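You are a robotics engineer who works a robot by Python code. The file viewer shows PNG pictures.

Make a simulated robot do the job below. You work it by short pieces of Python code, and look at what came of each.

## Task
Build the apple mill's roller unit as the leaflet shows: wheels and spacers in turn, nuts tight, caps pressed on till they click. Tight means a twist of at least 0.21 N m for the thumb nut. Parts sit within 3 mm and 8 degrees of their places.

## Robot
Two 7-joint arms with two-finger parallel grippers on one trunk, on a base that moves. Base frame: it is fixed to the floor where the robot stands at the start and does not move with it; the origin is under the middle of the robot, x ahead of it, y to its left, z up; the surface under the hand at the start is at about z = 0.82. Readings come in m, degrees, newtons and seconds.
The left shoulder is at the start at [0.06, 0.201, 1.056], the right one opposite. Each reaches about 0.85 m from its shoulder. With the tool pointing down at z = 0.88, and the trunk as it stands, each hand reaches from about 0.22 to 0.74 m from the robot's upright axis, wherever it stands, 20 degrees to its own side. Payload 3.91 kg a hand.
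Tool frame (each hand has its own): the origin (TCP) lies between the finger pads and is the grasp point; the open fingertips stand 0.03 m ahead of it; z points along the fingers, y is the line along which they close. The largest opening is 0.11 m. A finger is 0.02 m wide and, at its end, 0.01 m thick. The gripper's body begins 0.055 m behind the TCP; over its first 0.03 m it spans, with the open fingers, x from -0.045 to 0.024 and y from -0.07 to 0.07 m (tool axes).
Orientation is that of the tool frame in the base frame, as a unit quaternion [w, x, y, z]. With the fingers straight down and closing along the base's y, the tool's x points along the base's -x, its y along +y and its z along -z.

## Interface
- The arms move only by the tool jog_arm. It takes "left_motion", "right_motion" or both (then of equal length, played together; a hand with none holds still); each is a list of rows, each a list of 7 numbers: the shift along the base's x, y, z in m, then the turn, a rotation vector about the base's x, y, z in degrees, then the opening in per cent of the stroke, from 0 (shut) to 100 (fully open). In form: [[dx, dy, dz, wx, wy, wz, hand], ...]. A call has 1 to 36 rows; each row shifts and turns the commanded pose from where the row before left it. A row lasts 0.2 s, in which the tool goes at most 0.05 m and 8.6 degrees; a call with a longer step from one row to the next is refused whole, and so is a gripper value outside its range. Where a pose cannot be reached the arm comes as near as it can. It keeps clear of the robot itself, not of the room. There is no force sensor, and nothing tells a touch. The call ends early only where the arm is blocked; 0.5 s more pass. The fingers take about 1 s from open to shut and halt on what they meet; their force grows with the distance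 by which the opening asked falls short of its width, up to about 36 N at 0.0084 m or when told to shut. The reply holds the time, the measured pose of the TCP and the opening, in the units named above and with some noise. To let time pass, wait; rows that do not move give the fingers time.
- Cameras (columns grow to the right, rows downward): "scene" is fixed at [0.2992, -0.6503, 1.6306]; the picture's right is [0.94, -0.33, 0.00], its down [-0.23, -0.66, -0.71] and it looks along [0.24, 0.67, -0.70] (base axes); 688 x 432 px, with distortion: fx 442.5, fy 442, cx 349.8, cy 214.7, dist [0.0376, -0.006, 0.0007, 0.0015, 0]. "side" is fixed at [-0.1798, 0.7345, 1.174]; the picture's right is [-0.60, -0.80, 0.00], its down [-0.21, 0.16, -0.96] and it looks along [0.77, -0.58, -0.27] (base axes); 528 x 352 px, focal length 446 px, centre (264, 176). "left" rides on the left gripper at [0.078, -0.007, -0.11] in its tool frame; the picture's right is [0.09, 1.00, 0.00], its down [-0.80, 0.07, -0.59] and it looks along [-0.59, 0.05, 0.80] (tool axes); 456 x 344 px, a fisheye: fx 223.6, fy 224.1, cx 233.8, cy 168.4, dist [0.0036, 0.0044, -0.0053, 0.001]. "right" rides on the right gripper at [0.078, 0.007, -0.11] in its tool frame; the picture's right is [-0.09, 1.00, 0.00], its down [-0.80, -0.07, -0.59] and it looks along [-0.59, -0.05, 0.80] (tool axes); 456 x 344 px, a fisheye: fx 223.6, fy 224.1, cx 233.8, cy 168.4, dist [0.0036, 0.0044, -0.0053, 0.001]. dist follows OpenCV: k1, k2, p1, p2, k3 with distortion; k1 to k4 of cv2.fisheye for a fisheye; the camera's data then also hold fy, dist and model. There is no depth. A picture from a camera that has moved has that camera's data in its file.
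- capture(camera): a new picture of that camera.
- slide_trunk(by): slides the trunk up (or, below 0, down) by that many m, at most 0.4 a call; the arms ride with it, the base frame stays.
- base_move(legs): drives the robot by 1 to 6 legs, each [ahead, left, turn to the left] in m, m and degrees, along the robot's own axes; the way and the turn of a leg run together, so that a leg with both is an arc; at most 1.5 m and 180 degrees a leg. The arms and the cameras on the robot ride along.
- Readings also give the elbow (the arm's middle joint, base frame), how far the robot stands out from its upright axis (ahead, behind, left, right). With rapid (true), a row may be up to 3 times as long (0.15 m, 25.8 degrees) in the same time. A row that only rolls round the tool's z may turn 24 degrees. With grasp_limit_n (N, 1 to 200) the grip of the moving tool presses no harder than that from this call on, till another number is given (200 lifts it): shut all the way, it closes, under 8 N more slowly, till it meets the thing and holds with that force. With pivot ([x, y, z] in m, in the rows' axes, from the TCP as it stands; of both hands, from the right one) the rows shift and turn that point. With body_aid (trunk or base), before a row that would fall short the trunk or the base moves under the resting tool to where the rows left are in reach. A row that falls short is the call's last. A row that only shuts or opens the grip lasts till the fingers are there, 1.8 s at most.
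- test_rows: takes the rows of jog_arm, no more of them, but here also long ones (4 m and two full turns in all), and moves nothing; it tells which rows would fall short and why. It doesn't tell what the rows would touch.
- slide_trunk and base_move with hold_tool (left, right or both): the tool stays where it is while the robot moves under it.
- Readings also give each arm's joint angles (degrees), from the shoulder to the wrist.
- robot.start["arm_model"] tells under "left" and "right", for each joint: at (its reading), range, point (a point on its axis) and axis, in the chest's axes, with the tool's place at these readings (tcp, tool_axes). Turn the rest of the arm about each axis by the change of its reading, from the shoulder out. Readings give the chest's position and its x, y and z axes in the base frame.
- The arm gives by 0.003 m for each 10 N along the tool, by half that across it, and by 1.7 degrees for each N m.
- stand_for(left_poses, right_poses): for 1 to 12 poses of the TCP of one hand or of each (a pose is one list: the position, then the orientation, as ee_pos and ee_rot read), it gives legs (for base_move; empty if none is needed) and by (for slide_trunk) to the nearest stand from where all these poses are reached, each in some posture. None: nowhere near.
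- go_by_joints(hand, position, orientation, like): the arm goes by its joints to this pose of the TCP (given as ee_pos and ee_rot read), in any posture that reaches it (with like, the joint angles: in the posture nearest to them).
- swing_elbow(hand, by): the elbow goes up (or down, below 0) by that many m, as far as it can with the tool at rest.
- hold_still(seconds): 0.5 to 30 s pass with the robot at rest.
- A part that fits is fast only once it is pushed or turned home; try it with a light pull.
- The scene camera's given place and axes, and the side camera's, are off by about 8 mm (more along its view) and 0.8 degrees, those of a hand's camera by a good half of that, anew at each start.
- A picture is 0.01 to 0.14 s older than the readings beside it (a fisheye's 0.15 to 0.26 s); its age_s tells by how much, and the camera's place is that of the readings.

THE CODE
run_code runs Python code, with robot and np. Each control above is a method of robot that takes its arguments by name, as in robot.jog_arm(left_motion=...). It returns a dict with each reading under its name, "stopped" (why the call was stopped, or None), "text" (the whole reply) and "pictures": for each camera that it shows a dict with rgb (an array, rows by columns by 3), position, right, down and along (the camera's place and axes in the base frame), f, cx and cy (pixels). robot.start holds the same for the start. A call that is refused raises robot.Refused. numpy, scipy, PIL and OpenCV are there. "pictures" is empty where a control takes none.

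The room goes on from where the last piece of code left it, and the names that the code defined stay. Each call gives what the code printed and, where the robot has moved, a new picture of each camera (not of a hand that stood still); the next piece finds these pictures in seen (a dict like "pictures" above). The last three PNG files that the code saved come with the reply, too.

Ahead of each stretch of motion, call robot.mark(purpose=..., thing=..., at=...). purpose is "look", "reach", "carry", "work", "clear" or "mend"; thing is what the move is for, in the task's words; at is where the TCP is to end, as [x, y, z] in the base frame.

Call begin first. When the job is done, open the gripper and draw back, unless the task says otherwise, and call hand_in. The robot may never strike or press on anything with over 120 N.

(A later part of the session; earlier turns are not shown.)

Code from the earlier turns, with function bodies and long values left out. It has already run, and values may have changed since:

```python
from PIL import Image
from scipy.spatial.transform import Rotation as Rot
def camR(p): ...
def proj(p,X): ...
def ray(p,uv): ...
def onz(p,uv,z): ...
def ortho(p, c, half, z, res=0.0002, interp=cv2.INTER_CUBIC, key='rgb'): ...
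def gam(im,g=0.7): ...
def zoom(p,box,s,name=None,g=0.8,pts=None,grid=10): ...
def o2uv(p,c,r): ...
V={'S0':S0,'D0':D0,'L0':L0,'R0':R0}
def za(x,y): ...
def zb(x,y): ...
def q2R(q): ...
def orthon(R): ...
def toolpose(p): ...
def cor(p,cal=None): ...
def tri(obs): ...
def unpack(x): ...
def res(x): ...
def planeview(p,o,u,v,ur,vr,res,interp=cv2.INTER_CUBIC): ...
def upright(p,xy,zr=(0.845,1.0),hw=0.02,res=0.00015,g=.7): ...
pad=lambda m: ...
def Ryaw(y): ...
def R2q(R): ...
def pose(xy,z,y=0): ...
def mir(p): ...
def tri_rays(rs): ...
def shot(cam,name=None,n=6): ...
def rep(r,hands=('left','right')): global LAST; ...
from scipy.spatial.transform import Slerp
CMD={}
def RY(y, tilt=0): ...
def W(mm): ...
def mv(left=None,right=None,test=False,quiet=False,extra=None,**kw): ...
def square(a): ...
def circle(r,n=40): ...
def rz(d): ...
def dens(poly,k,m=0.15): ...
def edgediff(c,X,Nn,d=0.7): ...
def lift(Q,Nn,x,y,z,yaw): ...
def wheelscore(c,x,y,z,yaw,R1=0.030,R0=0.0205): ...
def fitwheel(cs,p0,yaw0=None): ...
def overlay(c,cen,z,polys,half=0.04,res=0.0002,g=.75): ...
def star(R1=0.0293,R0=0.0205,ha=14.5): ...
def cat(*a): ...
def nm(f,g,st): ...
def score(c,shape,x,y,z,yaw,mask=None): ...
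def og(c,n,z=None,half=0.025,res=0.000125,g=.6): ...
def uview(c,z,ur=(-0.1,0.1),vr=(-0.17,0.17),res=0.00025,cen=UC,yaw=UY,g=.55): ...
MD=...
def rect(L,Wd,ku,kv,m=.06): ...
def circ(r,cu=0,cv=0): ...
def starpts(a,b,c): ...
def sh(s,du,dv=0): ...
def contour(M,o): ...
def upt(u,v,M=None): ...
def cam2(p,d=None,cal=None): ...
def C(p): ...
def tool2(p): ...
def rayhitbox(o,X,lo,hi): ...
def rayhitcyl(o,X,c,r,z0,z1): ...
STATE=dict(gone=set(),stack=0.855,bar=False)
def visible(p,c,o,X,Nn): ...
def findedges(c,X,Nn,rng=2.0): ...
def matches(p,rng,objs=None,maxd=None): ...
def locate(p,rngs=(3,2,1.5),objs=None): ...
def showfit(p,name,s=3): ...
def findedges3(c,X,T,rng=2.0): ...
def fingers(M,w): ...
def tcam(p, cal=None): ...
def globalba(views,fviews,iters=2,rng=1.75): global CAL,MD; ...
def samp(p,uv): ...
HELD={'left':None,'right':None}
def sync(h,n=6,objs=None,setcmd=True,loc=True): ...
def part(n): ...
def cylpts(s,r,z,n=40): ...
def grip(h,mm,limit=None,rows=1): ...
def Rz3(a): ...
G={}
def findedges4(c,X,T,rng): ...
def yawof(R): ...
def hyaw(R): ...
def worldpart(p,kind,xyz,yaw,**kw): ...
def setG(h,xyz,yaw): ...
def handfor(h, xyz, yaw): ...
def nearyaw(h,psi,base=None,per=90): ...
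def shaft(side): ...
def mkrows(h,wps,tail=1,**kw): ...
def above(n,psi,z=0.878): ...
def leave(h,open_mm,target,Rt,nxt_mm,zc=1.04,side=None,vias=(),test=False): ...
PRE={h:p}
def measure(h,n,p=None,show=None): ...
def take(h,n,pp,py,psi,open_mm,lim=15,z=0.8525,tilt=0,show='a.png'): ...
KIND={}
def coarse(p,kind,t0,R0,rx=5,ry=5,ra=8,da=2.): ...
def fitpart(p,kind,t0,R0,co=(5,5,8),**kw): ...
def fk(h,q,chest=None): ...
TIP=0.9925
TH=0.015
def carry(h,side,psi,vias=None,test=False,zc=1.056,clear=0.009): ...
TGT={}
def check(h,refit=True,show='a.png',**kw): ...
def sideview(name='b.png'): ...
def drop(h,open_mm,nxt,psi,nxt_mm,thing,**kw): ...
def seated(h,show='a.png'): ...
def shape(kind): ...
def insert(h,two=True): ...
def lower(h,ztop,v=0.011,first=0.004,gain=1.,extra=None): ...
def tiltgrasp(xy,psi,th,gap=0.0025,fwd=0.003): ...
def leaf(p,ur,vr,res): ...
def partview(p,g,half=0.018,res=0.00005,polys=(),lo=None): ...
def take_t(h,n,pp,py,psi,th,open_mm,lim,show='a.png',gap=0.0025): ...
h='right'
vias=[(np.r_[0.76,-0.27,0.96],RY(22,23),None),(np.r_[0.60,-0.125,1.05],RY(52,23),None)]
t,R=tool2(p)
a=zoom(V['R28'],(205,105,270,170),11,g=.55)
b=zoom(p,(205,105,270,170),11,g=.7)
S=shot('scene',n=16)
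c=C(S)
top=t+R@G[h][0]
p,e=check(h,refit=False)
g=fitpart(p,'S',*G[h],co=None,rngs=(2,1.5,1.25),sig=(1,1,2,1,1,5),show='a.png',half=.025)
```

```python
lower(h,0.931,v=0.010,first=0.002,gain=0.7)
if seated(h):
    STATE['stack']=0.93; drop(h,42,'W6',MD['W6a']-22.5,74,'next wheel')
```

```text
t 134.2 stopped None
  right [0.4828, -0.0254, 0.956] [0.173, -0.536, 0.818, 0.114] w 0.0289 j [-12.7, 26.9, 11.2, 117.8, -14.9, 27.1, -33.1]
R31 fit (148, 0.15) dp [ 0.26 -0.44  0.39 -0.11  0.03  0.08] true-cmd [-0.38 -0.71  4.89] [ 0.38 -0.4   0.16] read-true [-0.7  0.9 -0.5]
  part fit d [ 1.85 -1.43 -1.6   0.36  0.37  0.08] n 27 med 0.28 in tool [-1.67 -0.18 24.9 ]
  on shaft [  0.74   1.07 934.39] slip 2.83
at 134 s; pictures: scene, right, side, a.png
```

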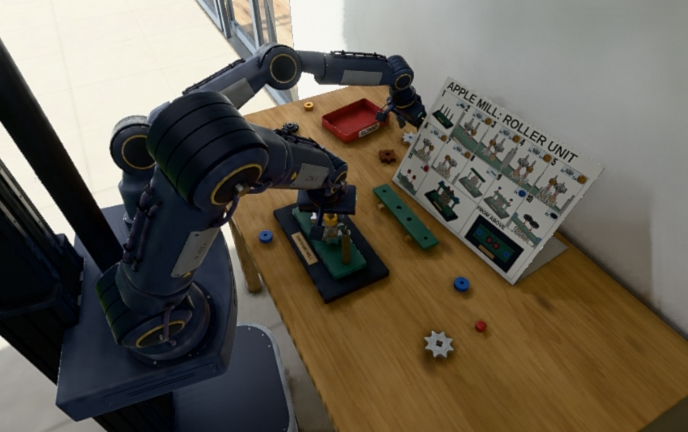

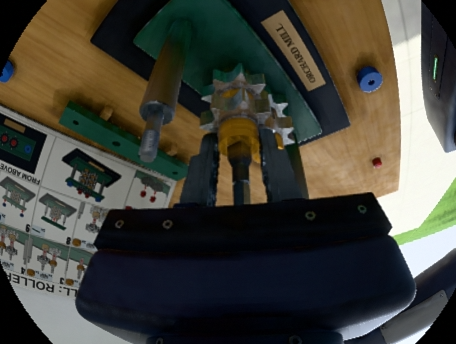

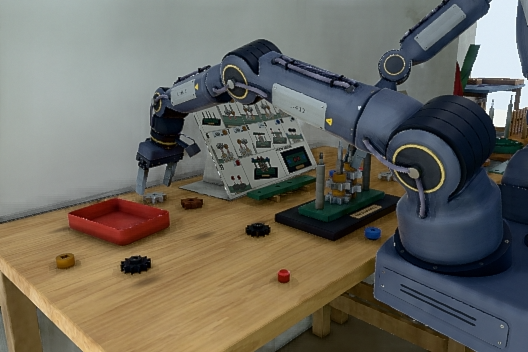

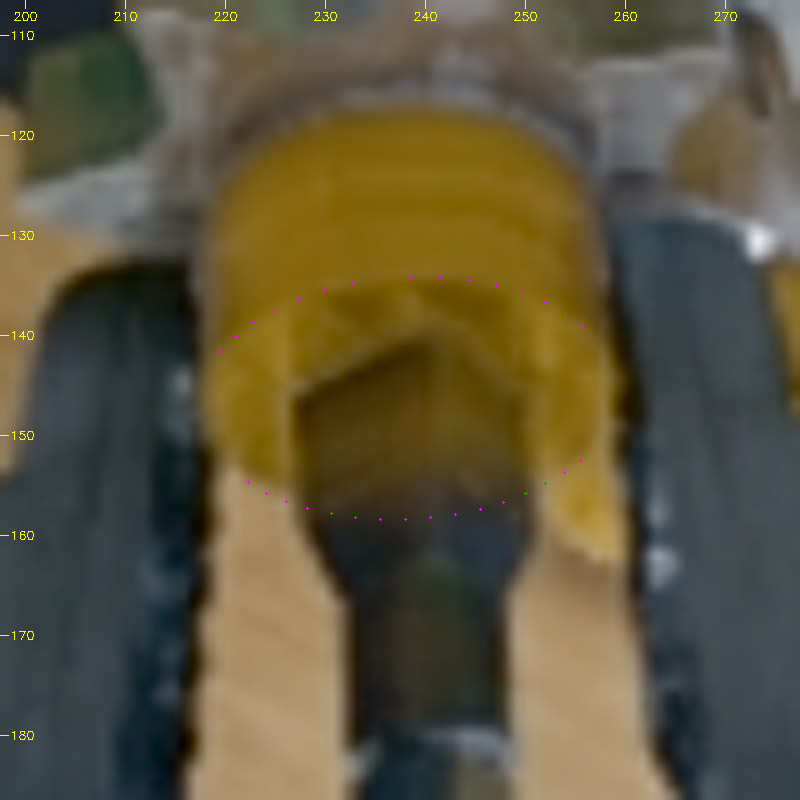

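```python
t,R=CMD[h][:2]
for n,X in dict(postR=np.r_[upt(0,-MD['pS']),0.977],SR=np.r_[shaft('R'),TIP],SL=np.r_[shaft('L'),TIP]).items(): print(n,R.T@(X-t))
STATE['stack']=0.93; drop(h,42,'W6',MD['W6a']-22.5,74,'next wheel')
```

```text
postR [ 0.0352 -0.0369 -0.0379]
SR [-0.024   0.     -0.0288]
SL [-0.0596  0.0249 -0.0131]
t 135.1 stopped None
  right [0.4828, -0.0244, 0.9503] [0.17, -0.537, 0.819, 0.11] w 0.0422 j [-13.5, 27.6, 10.4, 117.9, -15.7, 26.4, -32.3]
t 138.3 stopped None
  right [0.6104, -0.3162, 0.8707] [-0.005, -0.195, 0.981, 0.0] w 0.0742 j [7.0, 43.1, -7.7, 84.1, -18.9, 50.5, -23.2]
R32 fit (68, 0.15) dp [-2.51  2.07  2.61  0.16  0.04 -0.01] true-cmd [ 1.16  2.08 -5.49] [ 0.08  0.47 -0.29] read-true [ 1.  -1.5 -1.8]
at 138 s; pictures: scene, right, side, b.png
```

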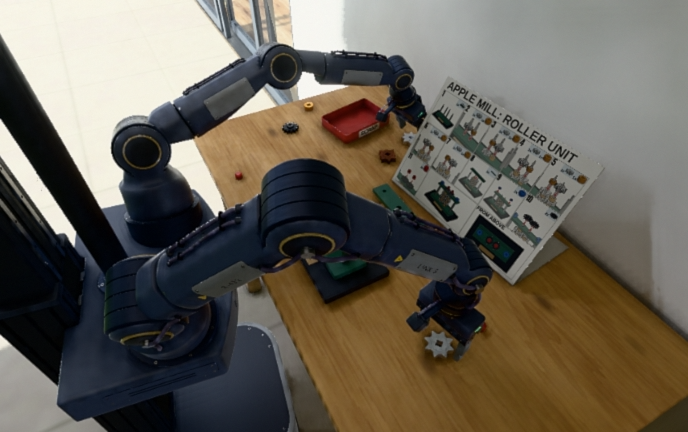

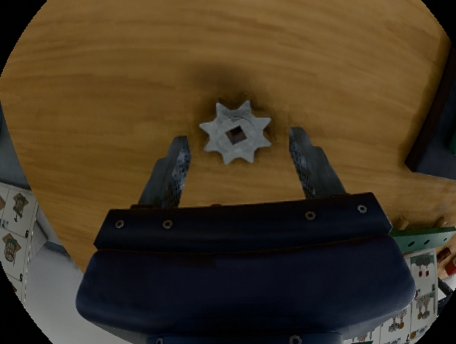

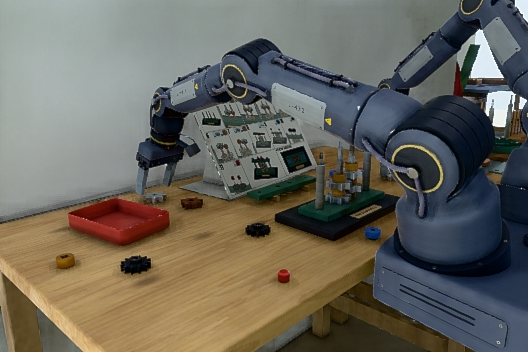

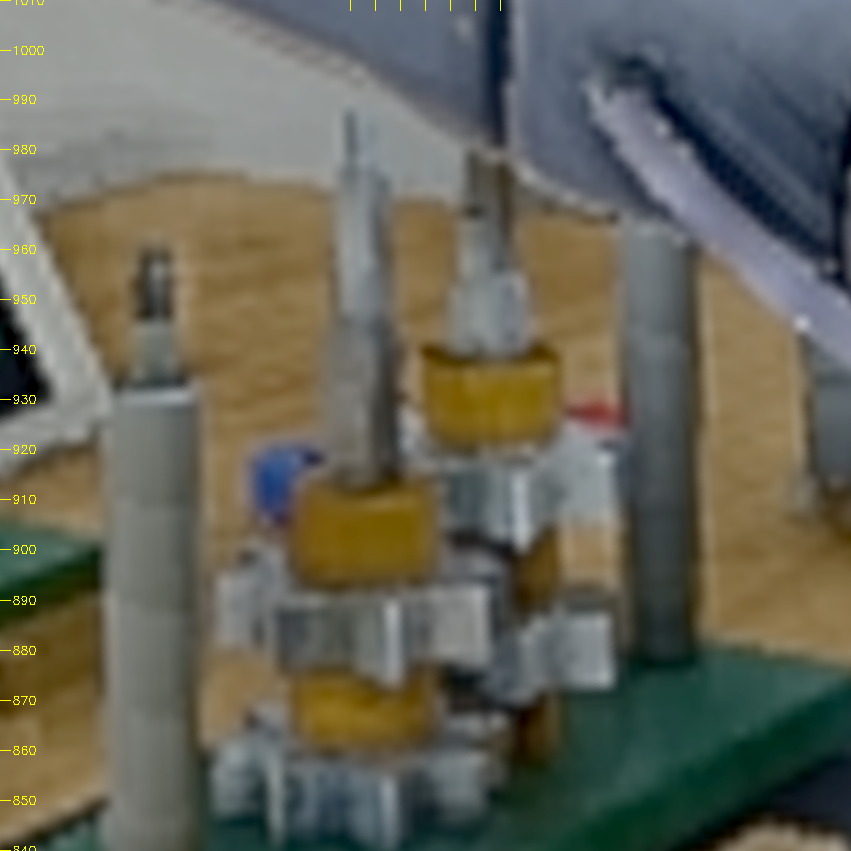

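```python
TH=0.016;STATE['stack']=0.935
def ztop(k): return 0.8545+0.016*k
h='left';PRE[h]=sync(h)
pp,py=measure(h,'W4')
p=take_t(h,'W4',pp,py,py,21,72,30,gap=0.0016)
vias=[(np.r_[0.765,0.30,0.96],RY(10,21),None),(np.r_[0.60,0.17,1.05],RY(-45,21),None)]
carry(h,'L',-81,vias=vias,test=True)
```

```text
L28 fit (52, 0.19) dp [ 0.48 -0.87 -0.46  0.02  0.01 -0.1 ] true-cmd [-1.28 -1.3   0.07] [ 0.   -0.13  0.05] read-true [ 0.6  2.3 -1. ]
  coarse [ 0.6 -0.1  0. ] 0.0
  part fit d [-0.24  0.14  0.11  0.   -0.    0.08] n 100 med 0.13 in tool [ 8.15  1.56 43.5 ]
W4 [0.8398 0.3105 0.8347] 18.583463269054647
t 140.6 stopped None
  left [0.8326, 0.3085, 0.8526] [0.178, -0.16, 0.97, 0.029] w 0.0574 j [7.0, 73.2, -1.7, 31.1, -26.0, 53.8, 19.5]
L29 fit None dp [0. 0. 0. 0. 0. 0.] true-cmd [0.14 1.29 0.59] [-0.04  0.08  0.18] read-true [-0.  -0.8 -0.9]
  coarse [ 0.6 -0.1 -0. ] -0.0
  part fit d [ 0.55  0.07 -0.3   0.01 -0.12 -0.21] n 95 med 0.15 in tool [-1.69 -0.03 20.44]
  in-hand yaw -0.21141180500565326 top [0.8409 0.3108 0.8344]
psi -80.64585383505994
19 every row is in reach
at 141 s; pictures: scene, left, side, a.png
```

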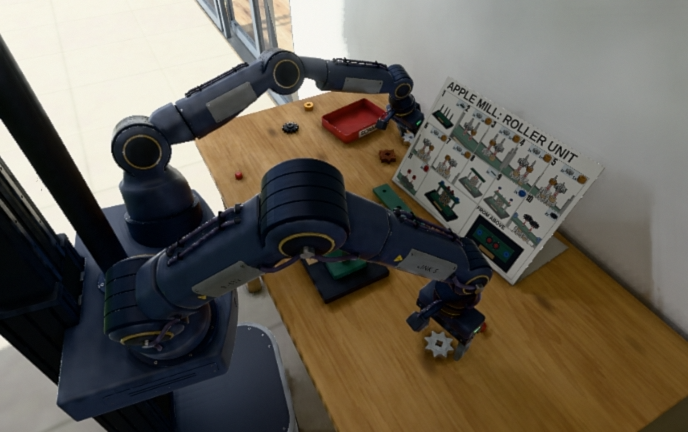

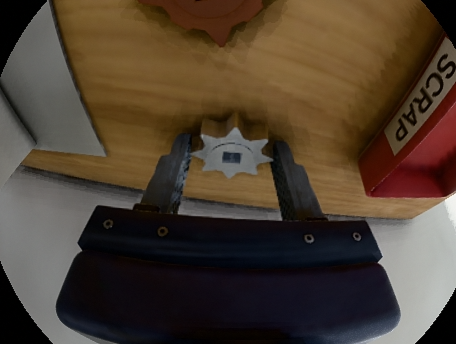

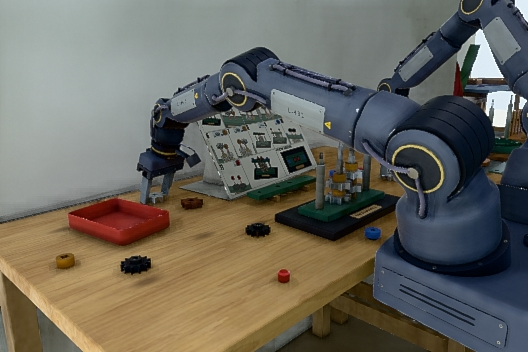

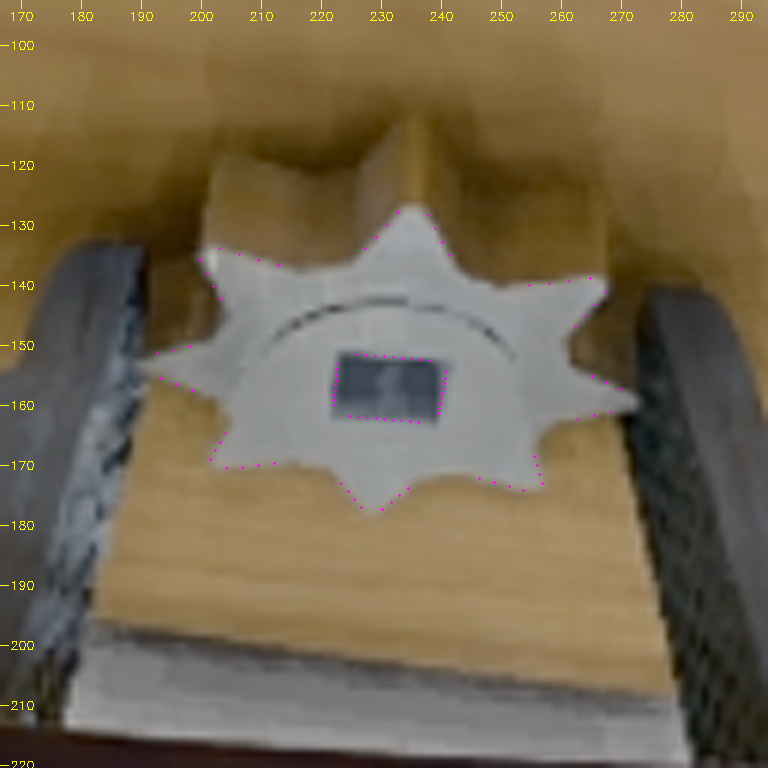

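```python
def carry(h,side,psi,vias=None,test=False,clear=0.009,v=0.036,chk=True):
    yw=nearyaw(h,psi); sx=shaft(side); pt,Rt=handfor(h,np.r_[sx,TIP+TH+clear],yw)
    p0,R0=CMD[h][:2]; d=pt[:2]-p0[:2]; L=np.linalg.norm(d); d/=L
    sl=Slerp([0,1],Rot.from_matrix([R0,Rt])); Ri=lambda f:sl(f).as_matrix()
    zc=pt[2]+0.016
    wp=[(p0+[0,0,0.035],R0,None)]+(vias or [(np.r_[pt[:2]-d*min(0.17,L-0.03),zc-0.012],Ri(.6),None),(np.r_[pt[:2]-d*0.11,zc],Ri(.8),None)])+[(np.r_[pt[:2]-d*0.012,zc-0.004],Rt,None),(pt,Rt,None)]
    TGT[h]=(sx,yw); print('psi',hyaw(Rt))
    if test: return mv(**{h:wp},test=True)
    robot.mark(purpose='carry',thing={'W':'wheel','S':'spacer','G':'gear'}[KIND[h]]+' onto the '+('left' if side=='L' else 'right')+' shaft',at=[float(pt[0]),float(pt[1]),float(pt[2]-0.075)])
    rows,end=mkrows(h,wp,v=v); r0=np.array(rows[0]); a=np.r_[r0[:6]*.25,r0[6]];b=np.r_[r0[:6]*.75,r0[6]]
    r=robot.jog_arm(**{h+'_motion':[a.tolist(),b.tolist()]+rows[1:]}); CMD[h]=end; rep(r,(h,))
    return check(h) if chk else None
carry(h,'L',-81,vias=vias,chk=False)
p,e=check(h,refit=False)
g=fitpart(p,'W',*G[h],co=(3,3,4),sig=(3,3,4,5,5,5),show='a.png');t,R=tool2(p);print((t+R@g[0]-np.r_[shaft('L'),0])*1e3,(R@g[1])[:2,2],yawof(R@g[1]));showfit(p,'b.png')
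```

```text
psi -80.64585383505994
t 145.5 stopped None
  left [0.4795, 0.0401, 1.0348] [0.138, 0.634, 0.751, -0.119] w 0.0574 j [5.0, 21.6, 35.1, 108.9, -17.0, 50.9, -42.7]
L30 fit (174, 0.13) dp [-0.87 -0.01 -0.04  0.11 -0.2  -0.09] true-cmd [ 0.95  3.03 -1.34] [-0.13 -0.02  0.13] read-true [-0.2 -0.4  0.1]
  part-shaft [   0.97    3.   1016.18] yaw err 0.13 tilt [-0.     0.002]
  coarse [-0.2 -0.2 -0. ] -0.0
  part fit d [ 1.42  0.04 -0.76 -0.06  0.31 -0.12] n 96 med 0.23 in tool [-2.55 -0.19 21.58]
[   1.0171    1.7685 1015.4227] [ 0.0016 -0.0029] -80.84052783551688
at 146 s; pictures: scene, left, side, a.png, b.png
```

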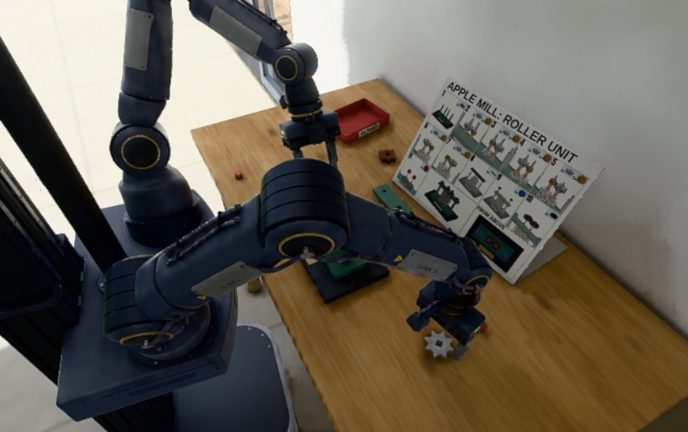

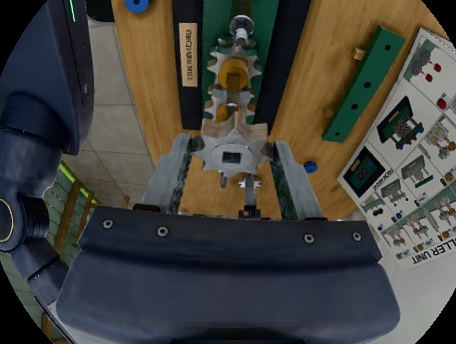

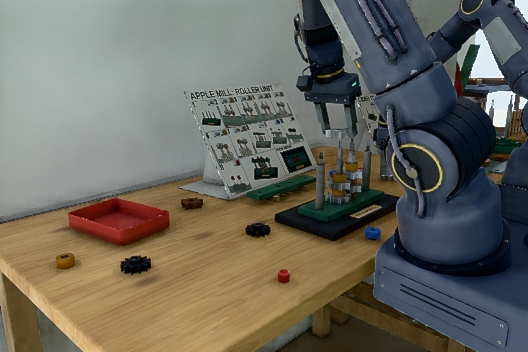

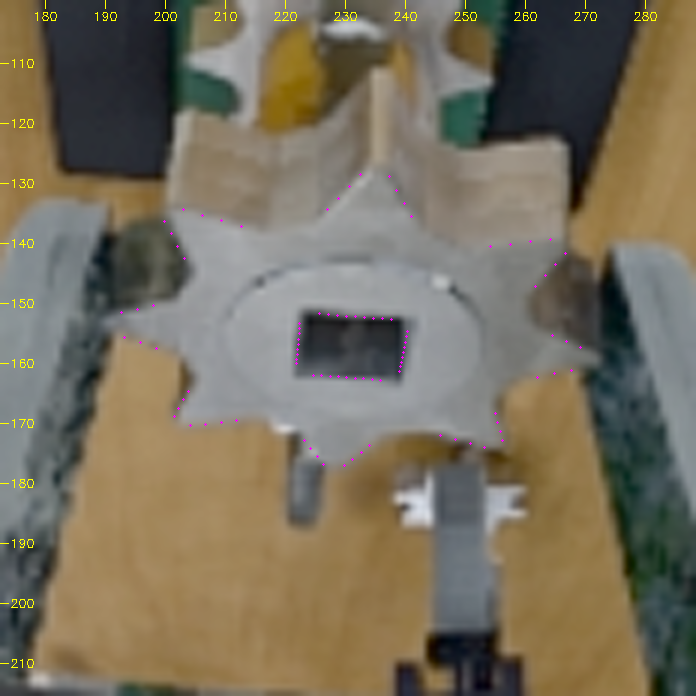

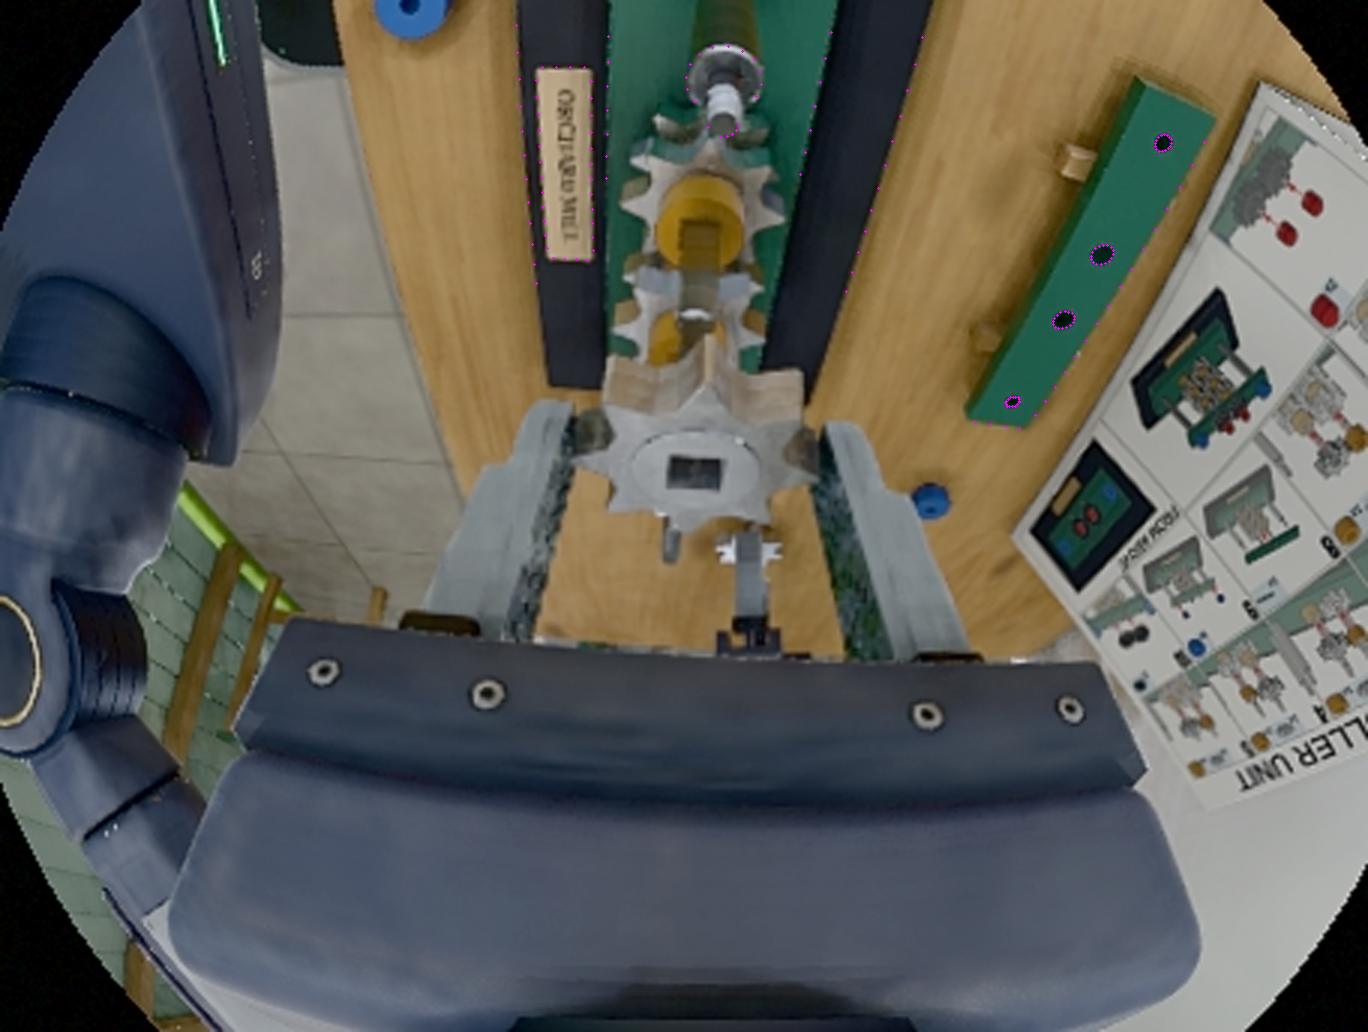

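```python
G[h]=((G[h][0]+g[0])/2,G[h][1])
lower(h,0.968+TH,gain=0.75,first=0.005); p,e=check(h,refit=False)
D=shot('side',n=16);c=C(D);t,R=CMD[h][:2];top=t+R@G[h][0];Rw=R@G[h][1]
st=star(0.0295,0.0207,16)
pts=np.vstack([proj(c,top+np.c_[st,np.full(24,z)]@Rw.T)[1::3] for z in(-0.001,-0.015)]+[proj(c,np.r_[shaft('L'),z])[None] for z in (0.94,0.95,0.96,0.992)])
zoom(D,(315,120,370,175),14,'b.png',pts=pts)
c=C(p);zoom(p,(185,105,285,205),8,'a.png',g=.6,pts=np.vstack([proj(c,cylpts(shaft(s_),0.002,0.9922,10)) for s_ in 'LR']))
```

```text
t 146.9 stopped None
  left [0.4784, 0.0368, 1.0045] [0.138, 0.634, 0.751, -0.119] w 0.0574 j [4.3, 24.7, 33.1, 111.8, -19.9, 45.4, -41.2]
L31 fit (167, 0.13) dp [ 0.82  0.33  0.08  0.02 -0.08 -0.12] true-cmd [ 0.39 -0.86  1.42] [-0.11  0.05  0.17] read-true [-1.  -1.   0.2]
  part-shaft [  0.66  -0.3  985.44] yaw err 0.17 tilt [0.001 0.002]
at 147 s; pictures: scene, left, side, b.png, a.png
```

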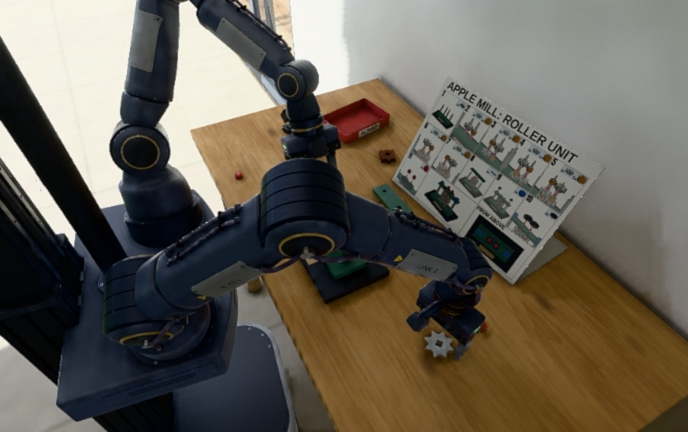

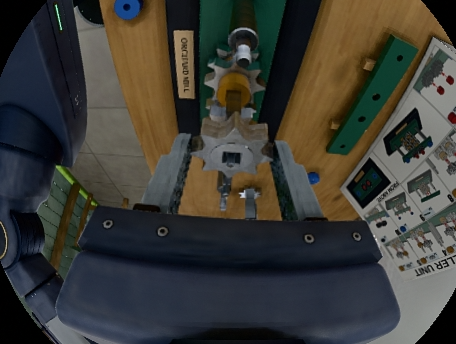

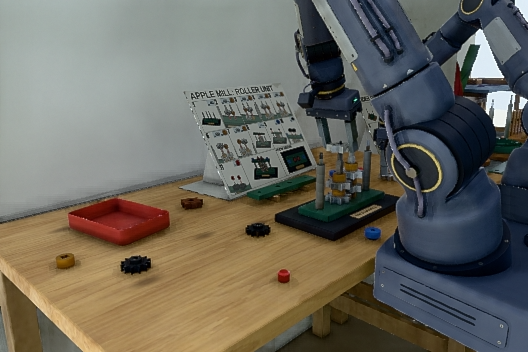

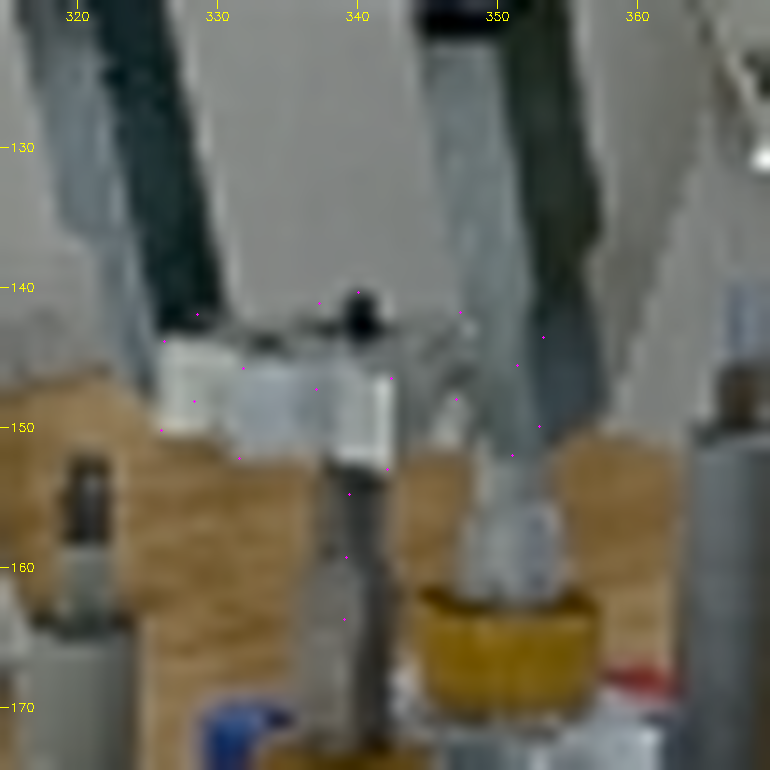

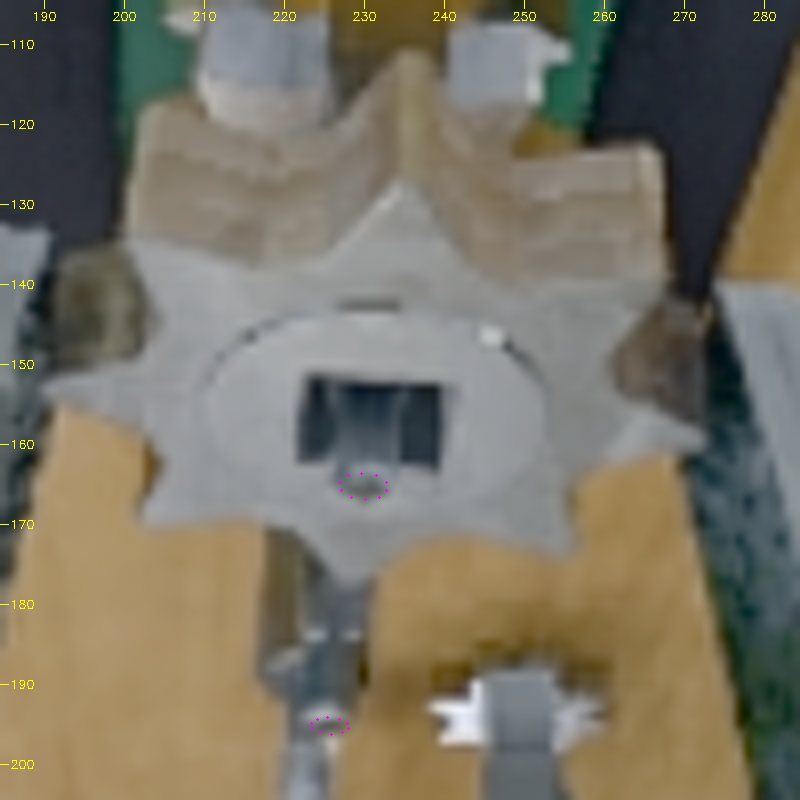

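```python
def seated(h,show='a.png',zmax=958):
    p=sync(h,n=4);g=fitpart(p,KIND[h],*G[h],co=None,rngs=(3,2,1.5),sig=(.7,.7,3,.5,.5,5),show=show,half=.038 if KIND[h]=='W' else .025,mask=lambda X,Xt,c:np.linalg.norm(X,axis=1)>0.0125)
    t,R=tool2(p);e=(t+R@g[0]-np.r_[TGT[h][0],0])*1e3; c=tcam(p); sl=np.linalg.norm(proj(c,g[0])-proj(c,G[h][0])); print('  on shaft',e.round(2),'slip px',round(sl,2)); return sl<1.5 and e[2]<zmax and g is not None
lower(h,ztop(5)+0.0015,v=0.009,first=0.002,gain=0.7)
if seated(h,zmax=941): drop(h,68,'Sp1',-70,48,'last spacer')
```

```text
t 148.6 stopped None
  left [0.4786, 0.0348, 0.9543] [0.138, 0.637, 0.749, -0.118] w 0.0574 j [3.3, 30.1, 29.1, 115.2, -24.8, 37.1, -39.6]
L32 fit (161, 0.13) dp [ 0.01  1.17  2.42 -0.   -0.23 -0.18] true-cmd [-0.47 -1.26  1.6 ] [-0.1  -0.1  -0.25] read-true [ 0.1 -2.  -2.2]
  part fit d [ 0.47  0.28 -0.47  0.16  0.24  0.02] n 57 med 0.23 in tool [-2.39  0.17 21.62]
  on shaft [  0.07  -1.81 937.15] slip px 0.4
t 149.5 stopped None
  left [0.4777, 0.038, 0.9532] [0.138, 0.637, 0.749, -0.118] w 0.0687 j [3.7, 30.0, 29.0, 115.4, -24.9, 37.0, -39.9]
t 154.3 stopped None
  left [0.5984, 0.5806, 0.8764] [-0.001, 0.573, 0.819, 0.0] w 0.0471 j [43.6, 52.2, 15.8, 48.6, -30.8, 70.5, -97.1]
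L33 fit (34, 0.37) dp [-0.94 -1.43 -0.27 -0.01  0.01 -0.  ] true-cmd [-0.45 -0.09 -1.24] [0.2  0.03 0.02] read-true [ 0.3 -0.9 -0.4]
at 154 s; pictures: scene, left, side, a.png, b.png
```

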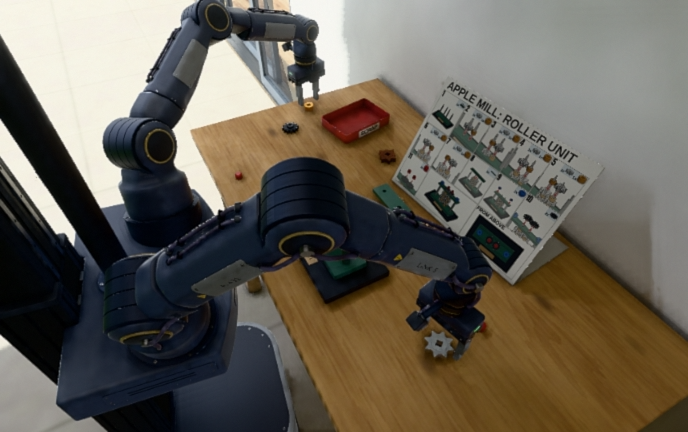

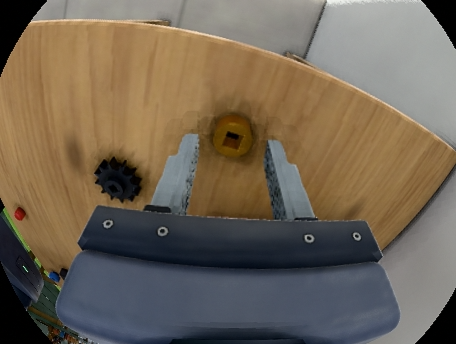

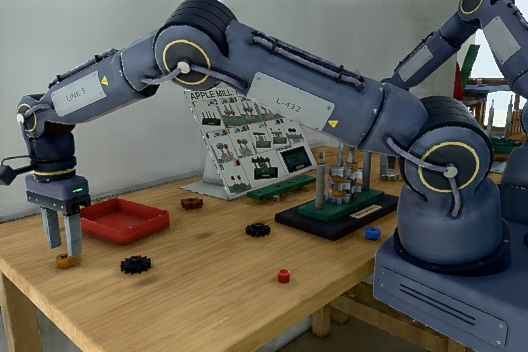

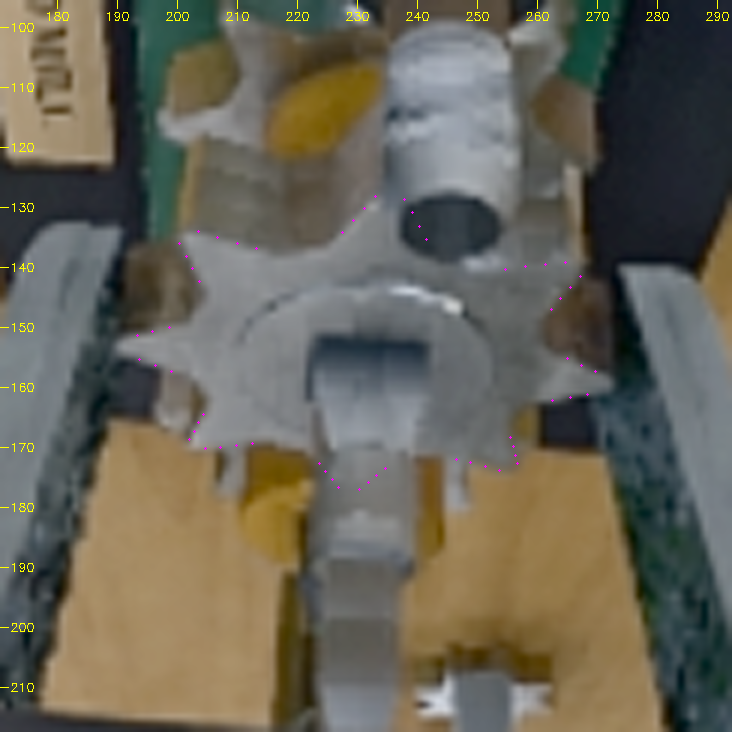

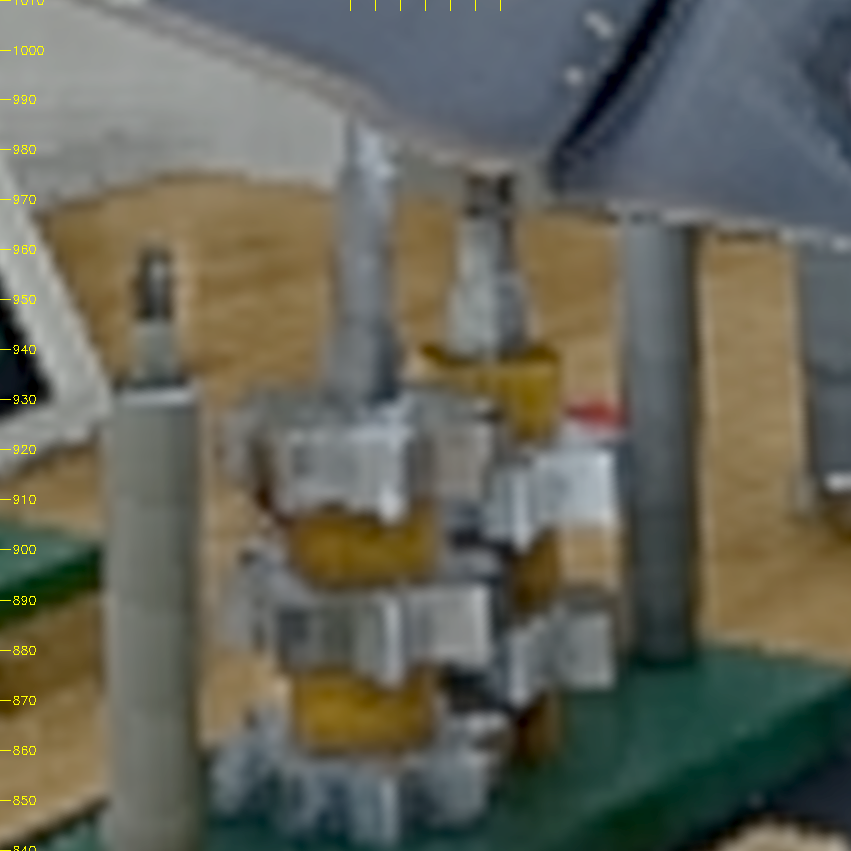

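```python
h='left'
pp,py=worldpart(PRE[h],'S',np.r_[part('Sp1'),0.8346],3.,sig=(3,3,.3,.05,.05,2),co=(3,3,12));print(pp,py)
t,R=tool2(PRE[h]);a=partview(PRE[h],(R.T@(pp-t),R.T@Rz3(py)),polys=[square(0.0126),circle(0.015)])
take(h,'Sp1',pp,py,-70,44,lim=20,show='c.png')
q=shot(h,n=16);q['w']=LAST[h+'_width']
Image.fromarray(np.hstack([a,partview(q,G[h],polys=[square(0.0126),circle(0.015)])])).save('a.png')
```

```text
coarse [-0.2 -0.2 -0. ] 2.0
  part fit d [ 0.24  0.09 -0.04  0.    0.    0.06] n 79 med 0.28 in tool [-0.33  0.42 42.2 ]
[0.5986 0.5815 0.8346] 5.062695870205286
t 156.8 stopped None
  left [0.5976, 0.5799, 0.8525] [0.002, 0.574, 0.819, -0.001] w 0.0285 j [44.2, 54.4, 15.5, 48.7, -30.8, 67.9, -97.2]
L34 fit None dp [0. 0. 0. 0. 0. 0.] true-cmd [-0.86  0.45  0.04] [-0.21 -0.14 -0.14] read-true [-0.1 -2.  -0. ]
  coarse [-0.1  0.6  0. ] -0.0
  part fit d [-0.1   0.3   0.14  0.07 -0.01  1.11] n 64 med 0.25 in tool [ 0.92  0.04 17.8 ]
  in-hand yaw 76.17062756120332
at 157 s; pictures: scene, left, side, c.png, a.png
```

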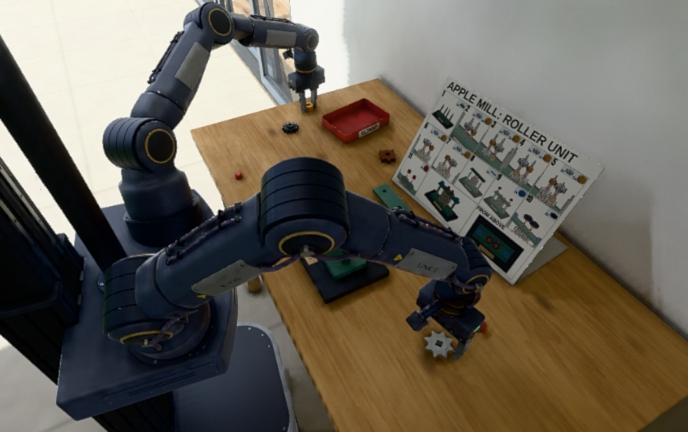

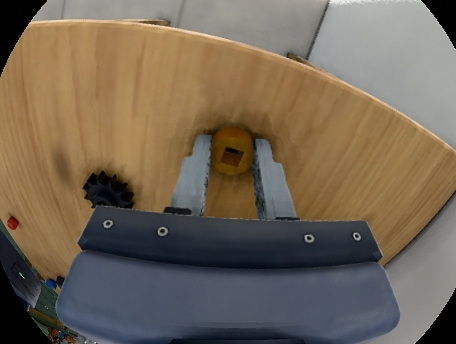

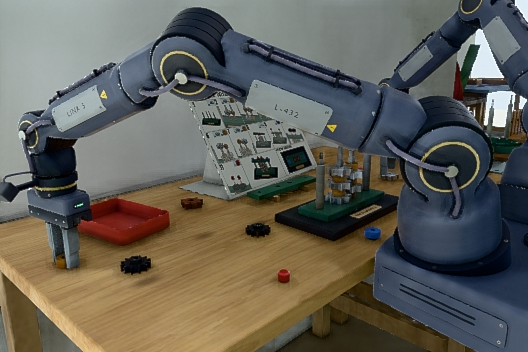

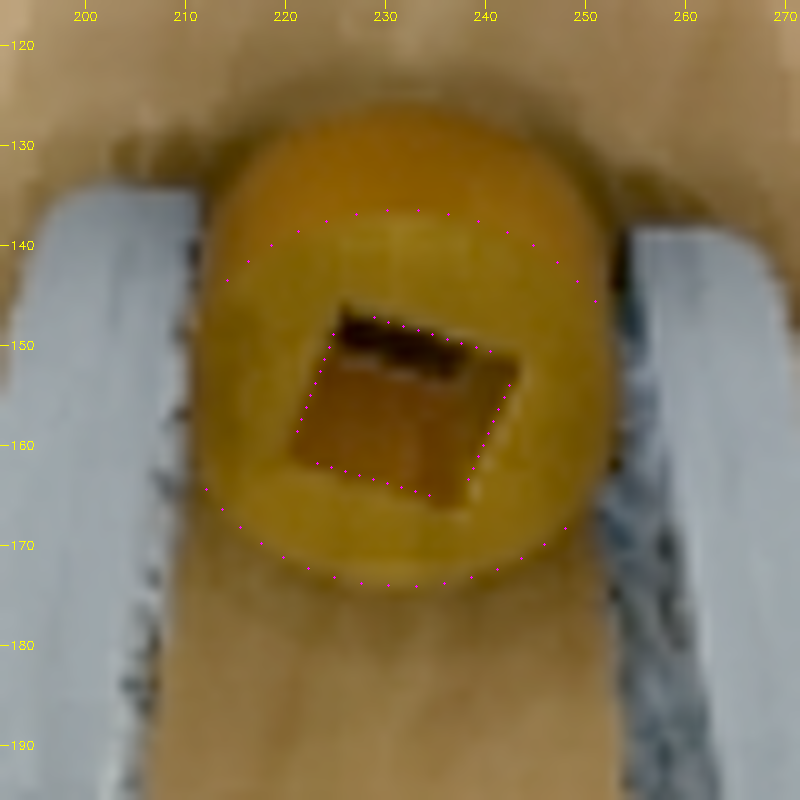

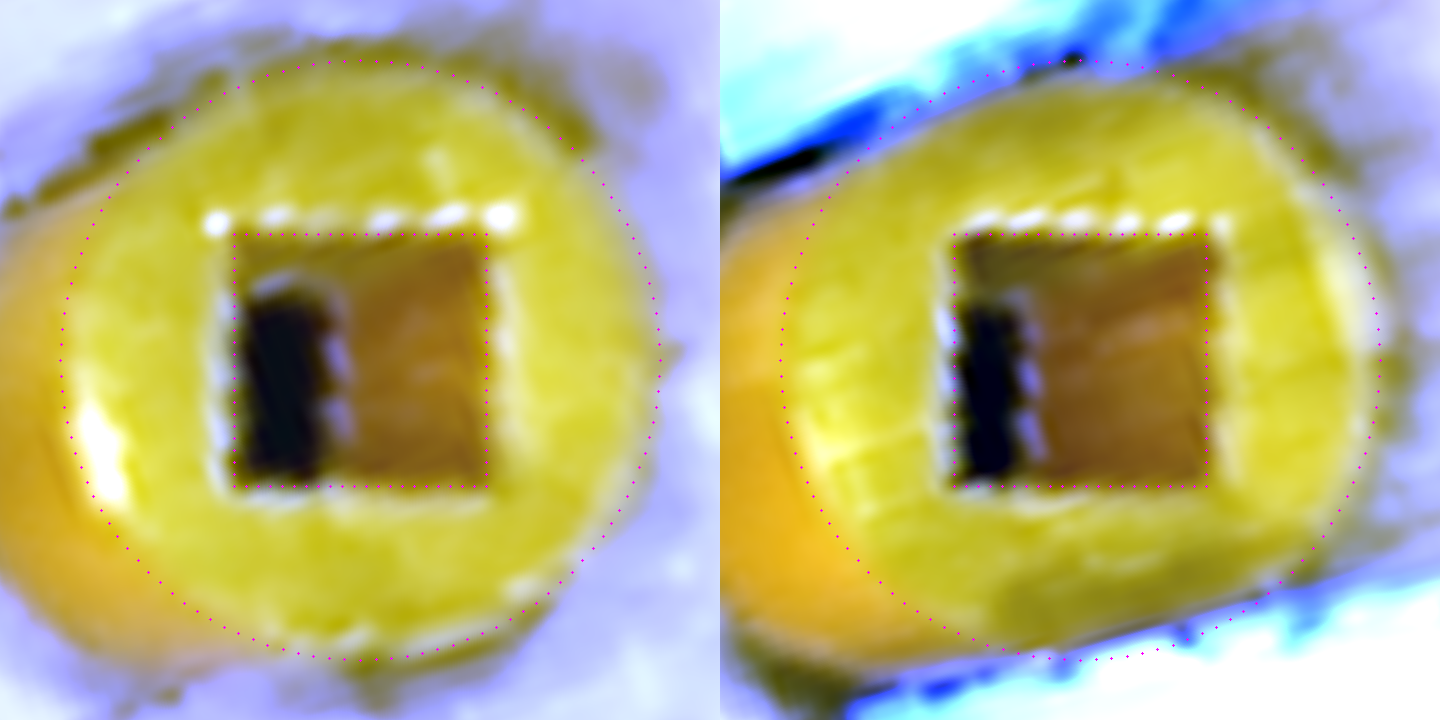

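```python
G0=G[h]
p,e=carry(h,'L',-70,v=0.04)
G[h]=(G[h][0],G0[1])
lower(h,0.968+TH,gain=0.7,first=0.005); p,e=check(h,refit=False)
c=C(p);zoom(p,(195,110,275,195),9,'b.png',g=.6,pts=np.vstack([proj(c,cylpts(shaft(s_),0.002,0.9922,10)) for s_ in 'LR']))
```

```text
psi -67.02790981081753
t 161.7 stopped None
  left [0.4806, 0.0279, 1.0342] [-0.003, 0.552, 0.834, -0.003] w 0.0287 j [-11.9, 30.4, 29.2, 98.9, -31.3, 71.0, -12.9]
L35 fit (208, 0.13) dp [ 1.06 -1.42  0.14  0.12 -0.06 -0.08] true-cmd [ 1.24 -1.3  -0.15] [-0.    0.29 -0.11] read-true [-1.1  1.3 -1. ]
  part fit d [ 0.11 -0.07  0.11 -0.06  0.02 -1.59] n 62 med 0.26 in tool [ 0.83  0.13 17.69]
  part-shaft [   1.27   -1.35 1017.47] yaw err -1.7 tilt [0.005 0.001]
t 162.9 stopped None
  left [0.48, 0.028, 1.0012] [0.0, 0.552, 0.834, -0.002] w 0.0287 j [-11.5, 32.5, 27.6, 102.5, -33.7, 65.2, -11.2]
L36 fit (200, 0.14) dp [-1.02 -0.08  1.53  0.17 -0.05 -0.16] true-cmd [-1.38  1.92  0.71] [-0.02 -0.14 -0.12] read-true [ 0.6 -1.5 -1.2]
  part-shaft [ -0.96   1.51 984.71] yaw err -0.12 tilt [-0.002  0.   ]
at 163 s; pictures: scene, left, side, a.png, b.png
```

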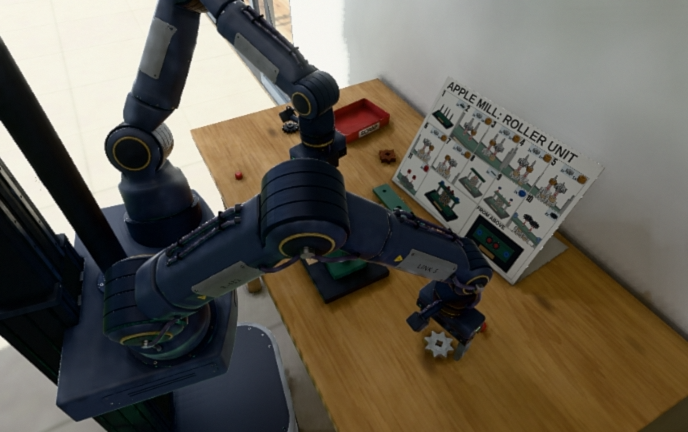

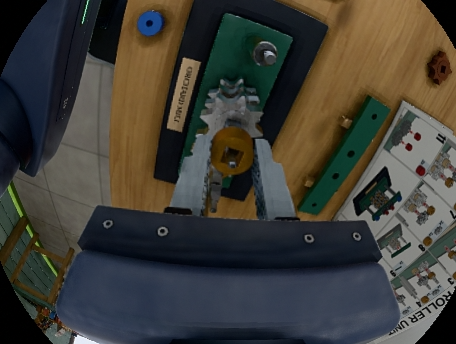

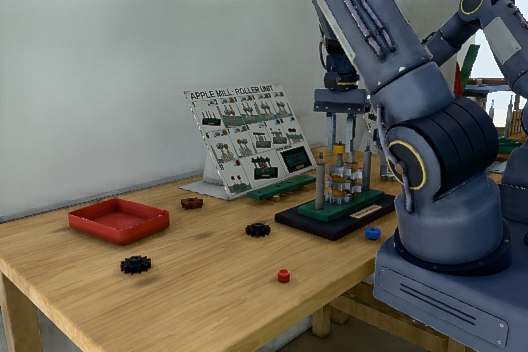

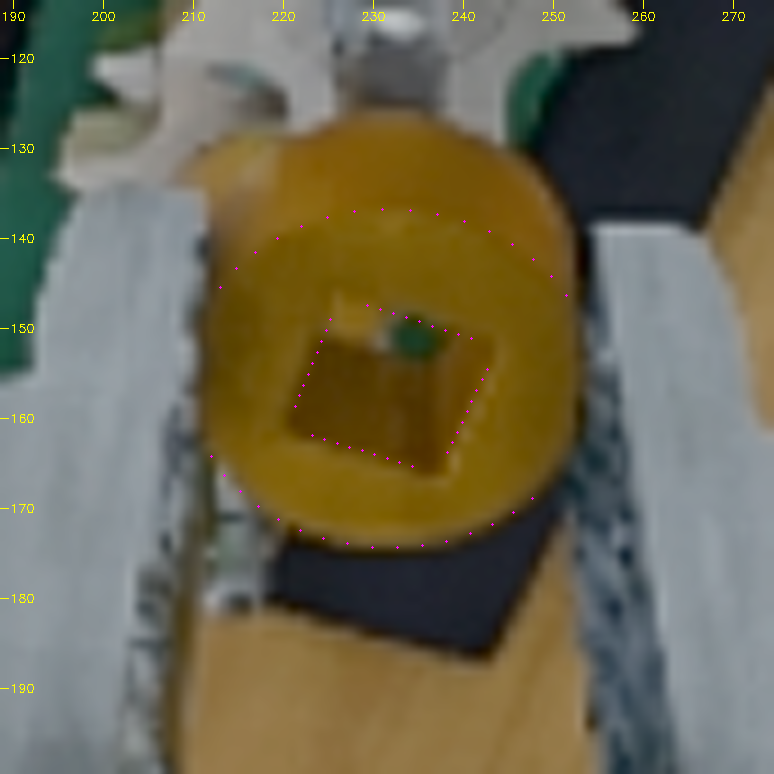

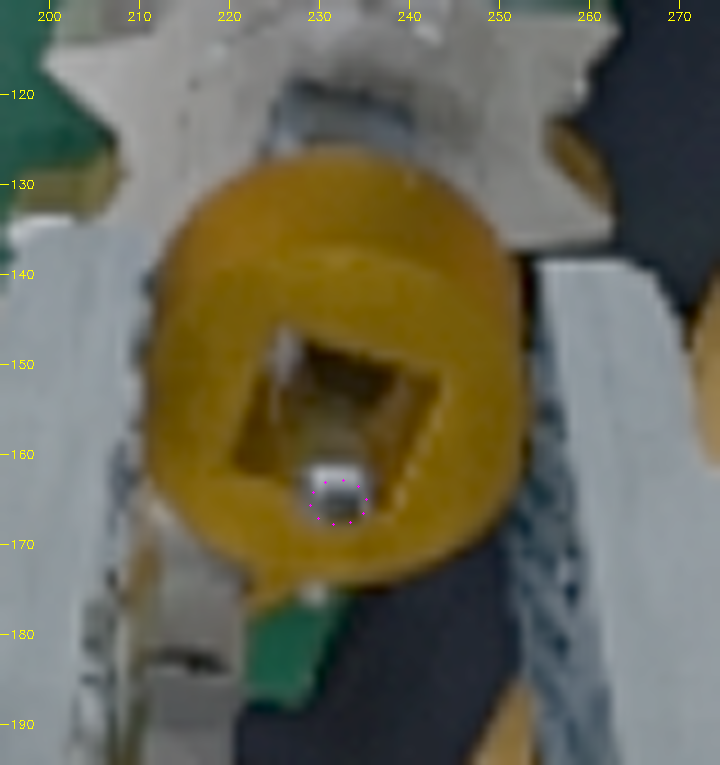

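```python
lower(h,ztop(6)+0.001,v=0.008,first=0.002,gain=0.45)
if seated(h,zmax=955):
    STATE['stack']=0.951
    p0=CMD[h][0]; robot.mark(purpose='clear',thing='spacer on its shaft',at=[0.41,0.27,1.0])
    grip(h,42);HELD[h]=None
    R0=CMD[h][1]
    mv(left=[(np.r_[p0[:2],1.028],R0,None),(np.r_[p0[:2]+[-.008,.03],1.048],R0,None),(np.r_[0.435,0.18,1.04],RY(-63),W(50)),(np.r_[0.41,0.27,1.0],RY(-60),W(50))])
    PRE[h]=sync(h);sideview()
```

```text
t 164.5 stopped None
  left [0.4788, 0.0278, 0.9678] [0.001, 0.552, 0.834, -0.002] w 0.0287 j [-11.6, 35.5, 25.7, 105.0, -36.3, 60.1, -9.2]
L37 fit (170, 0.15) dp [ 0.83 -0.68 -0.02  0.24 -0.14 -0.18] true-cmd [ 0.83 -1.32 -1.18] [ 0.04 -0.15 -0.13] read-true [-1.9  0.3 -0.2]
  part fit d [-0.17 -0.08  0.18 -0.05  0.01  0.  ] n 27 med 0.18 in tool [ 0.79 -0.05 17.5 ]
  on shaft [  0.2   -0.58 950.5 ] slip px 0.33
t 165.3 stopped None
  left [0.4801, 0.0265, 0.9672] [0.001, 0.549, 0.836, -0.001] w 0.0418 j [-11.7, 35.6, 25.5, 104.9, -36.3, 60.0, -8.7]
t 167.9 stopped None
  left [0.4065, 0.2706, 0.9988] [-0.001, 0.497, 0.868, 0.001] w 0.0497 j [17.2, 1.2, 14.4, 122.9, -24.6, 57.4, -48.7]
L38 fit (12, 0.19) dp [-0.11  0.69 -0.33  0.05  0.   -0.  ] true-cmd [-2.44  1.44 -0.37] [0.21 0.08 0.49] read-true [-1.1 -0.8 -0.8]
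at 168 s; pictures: scene, left, side, a.png, b.png
```

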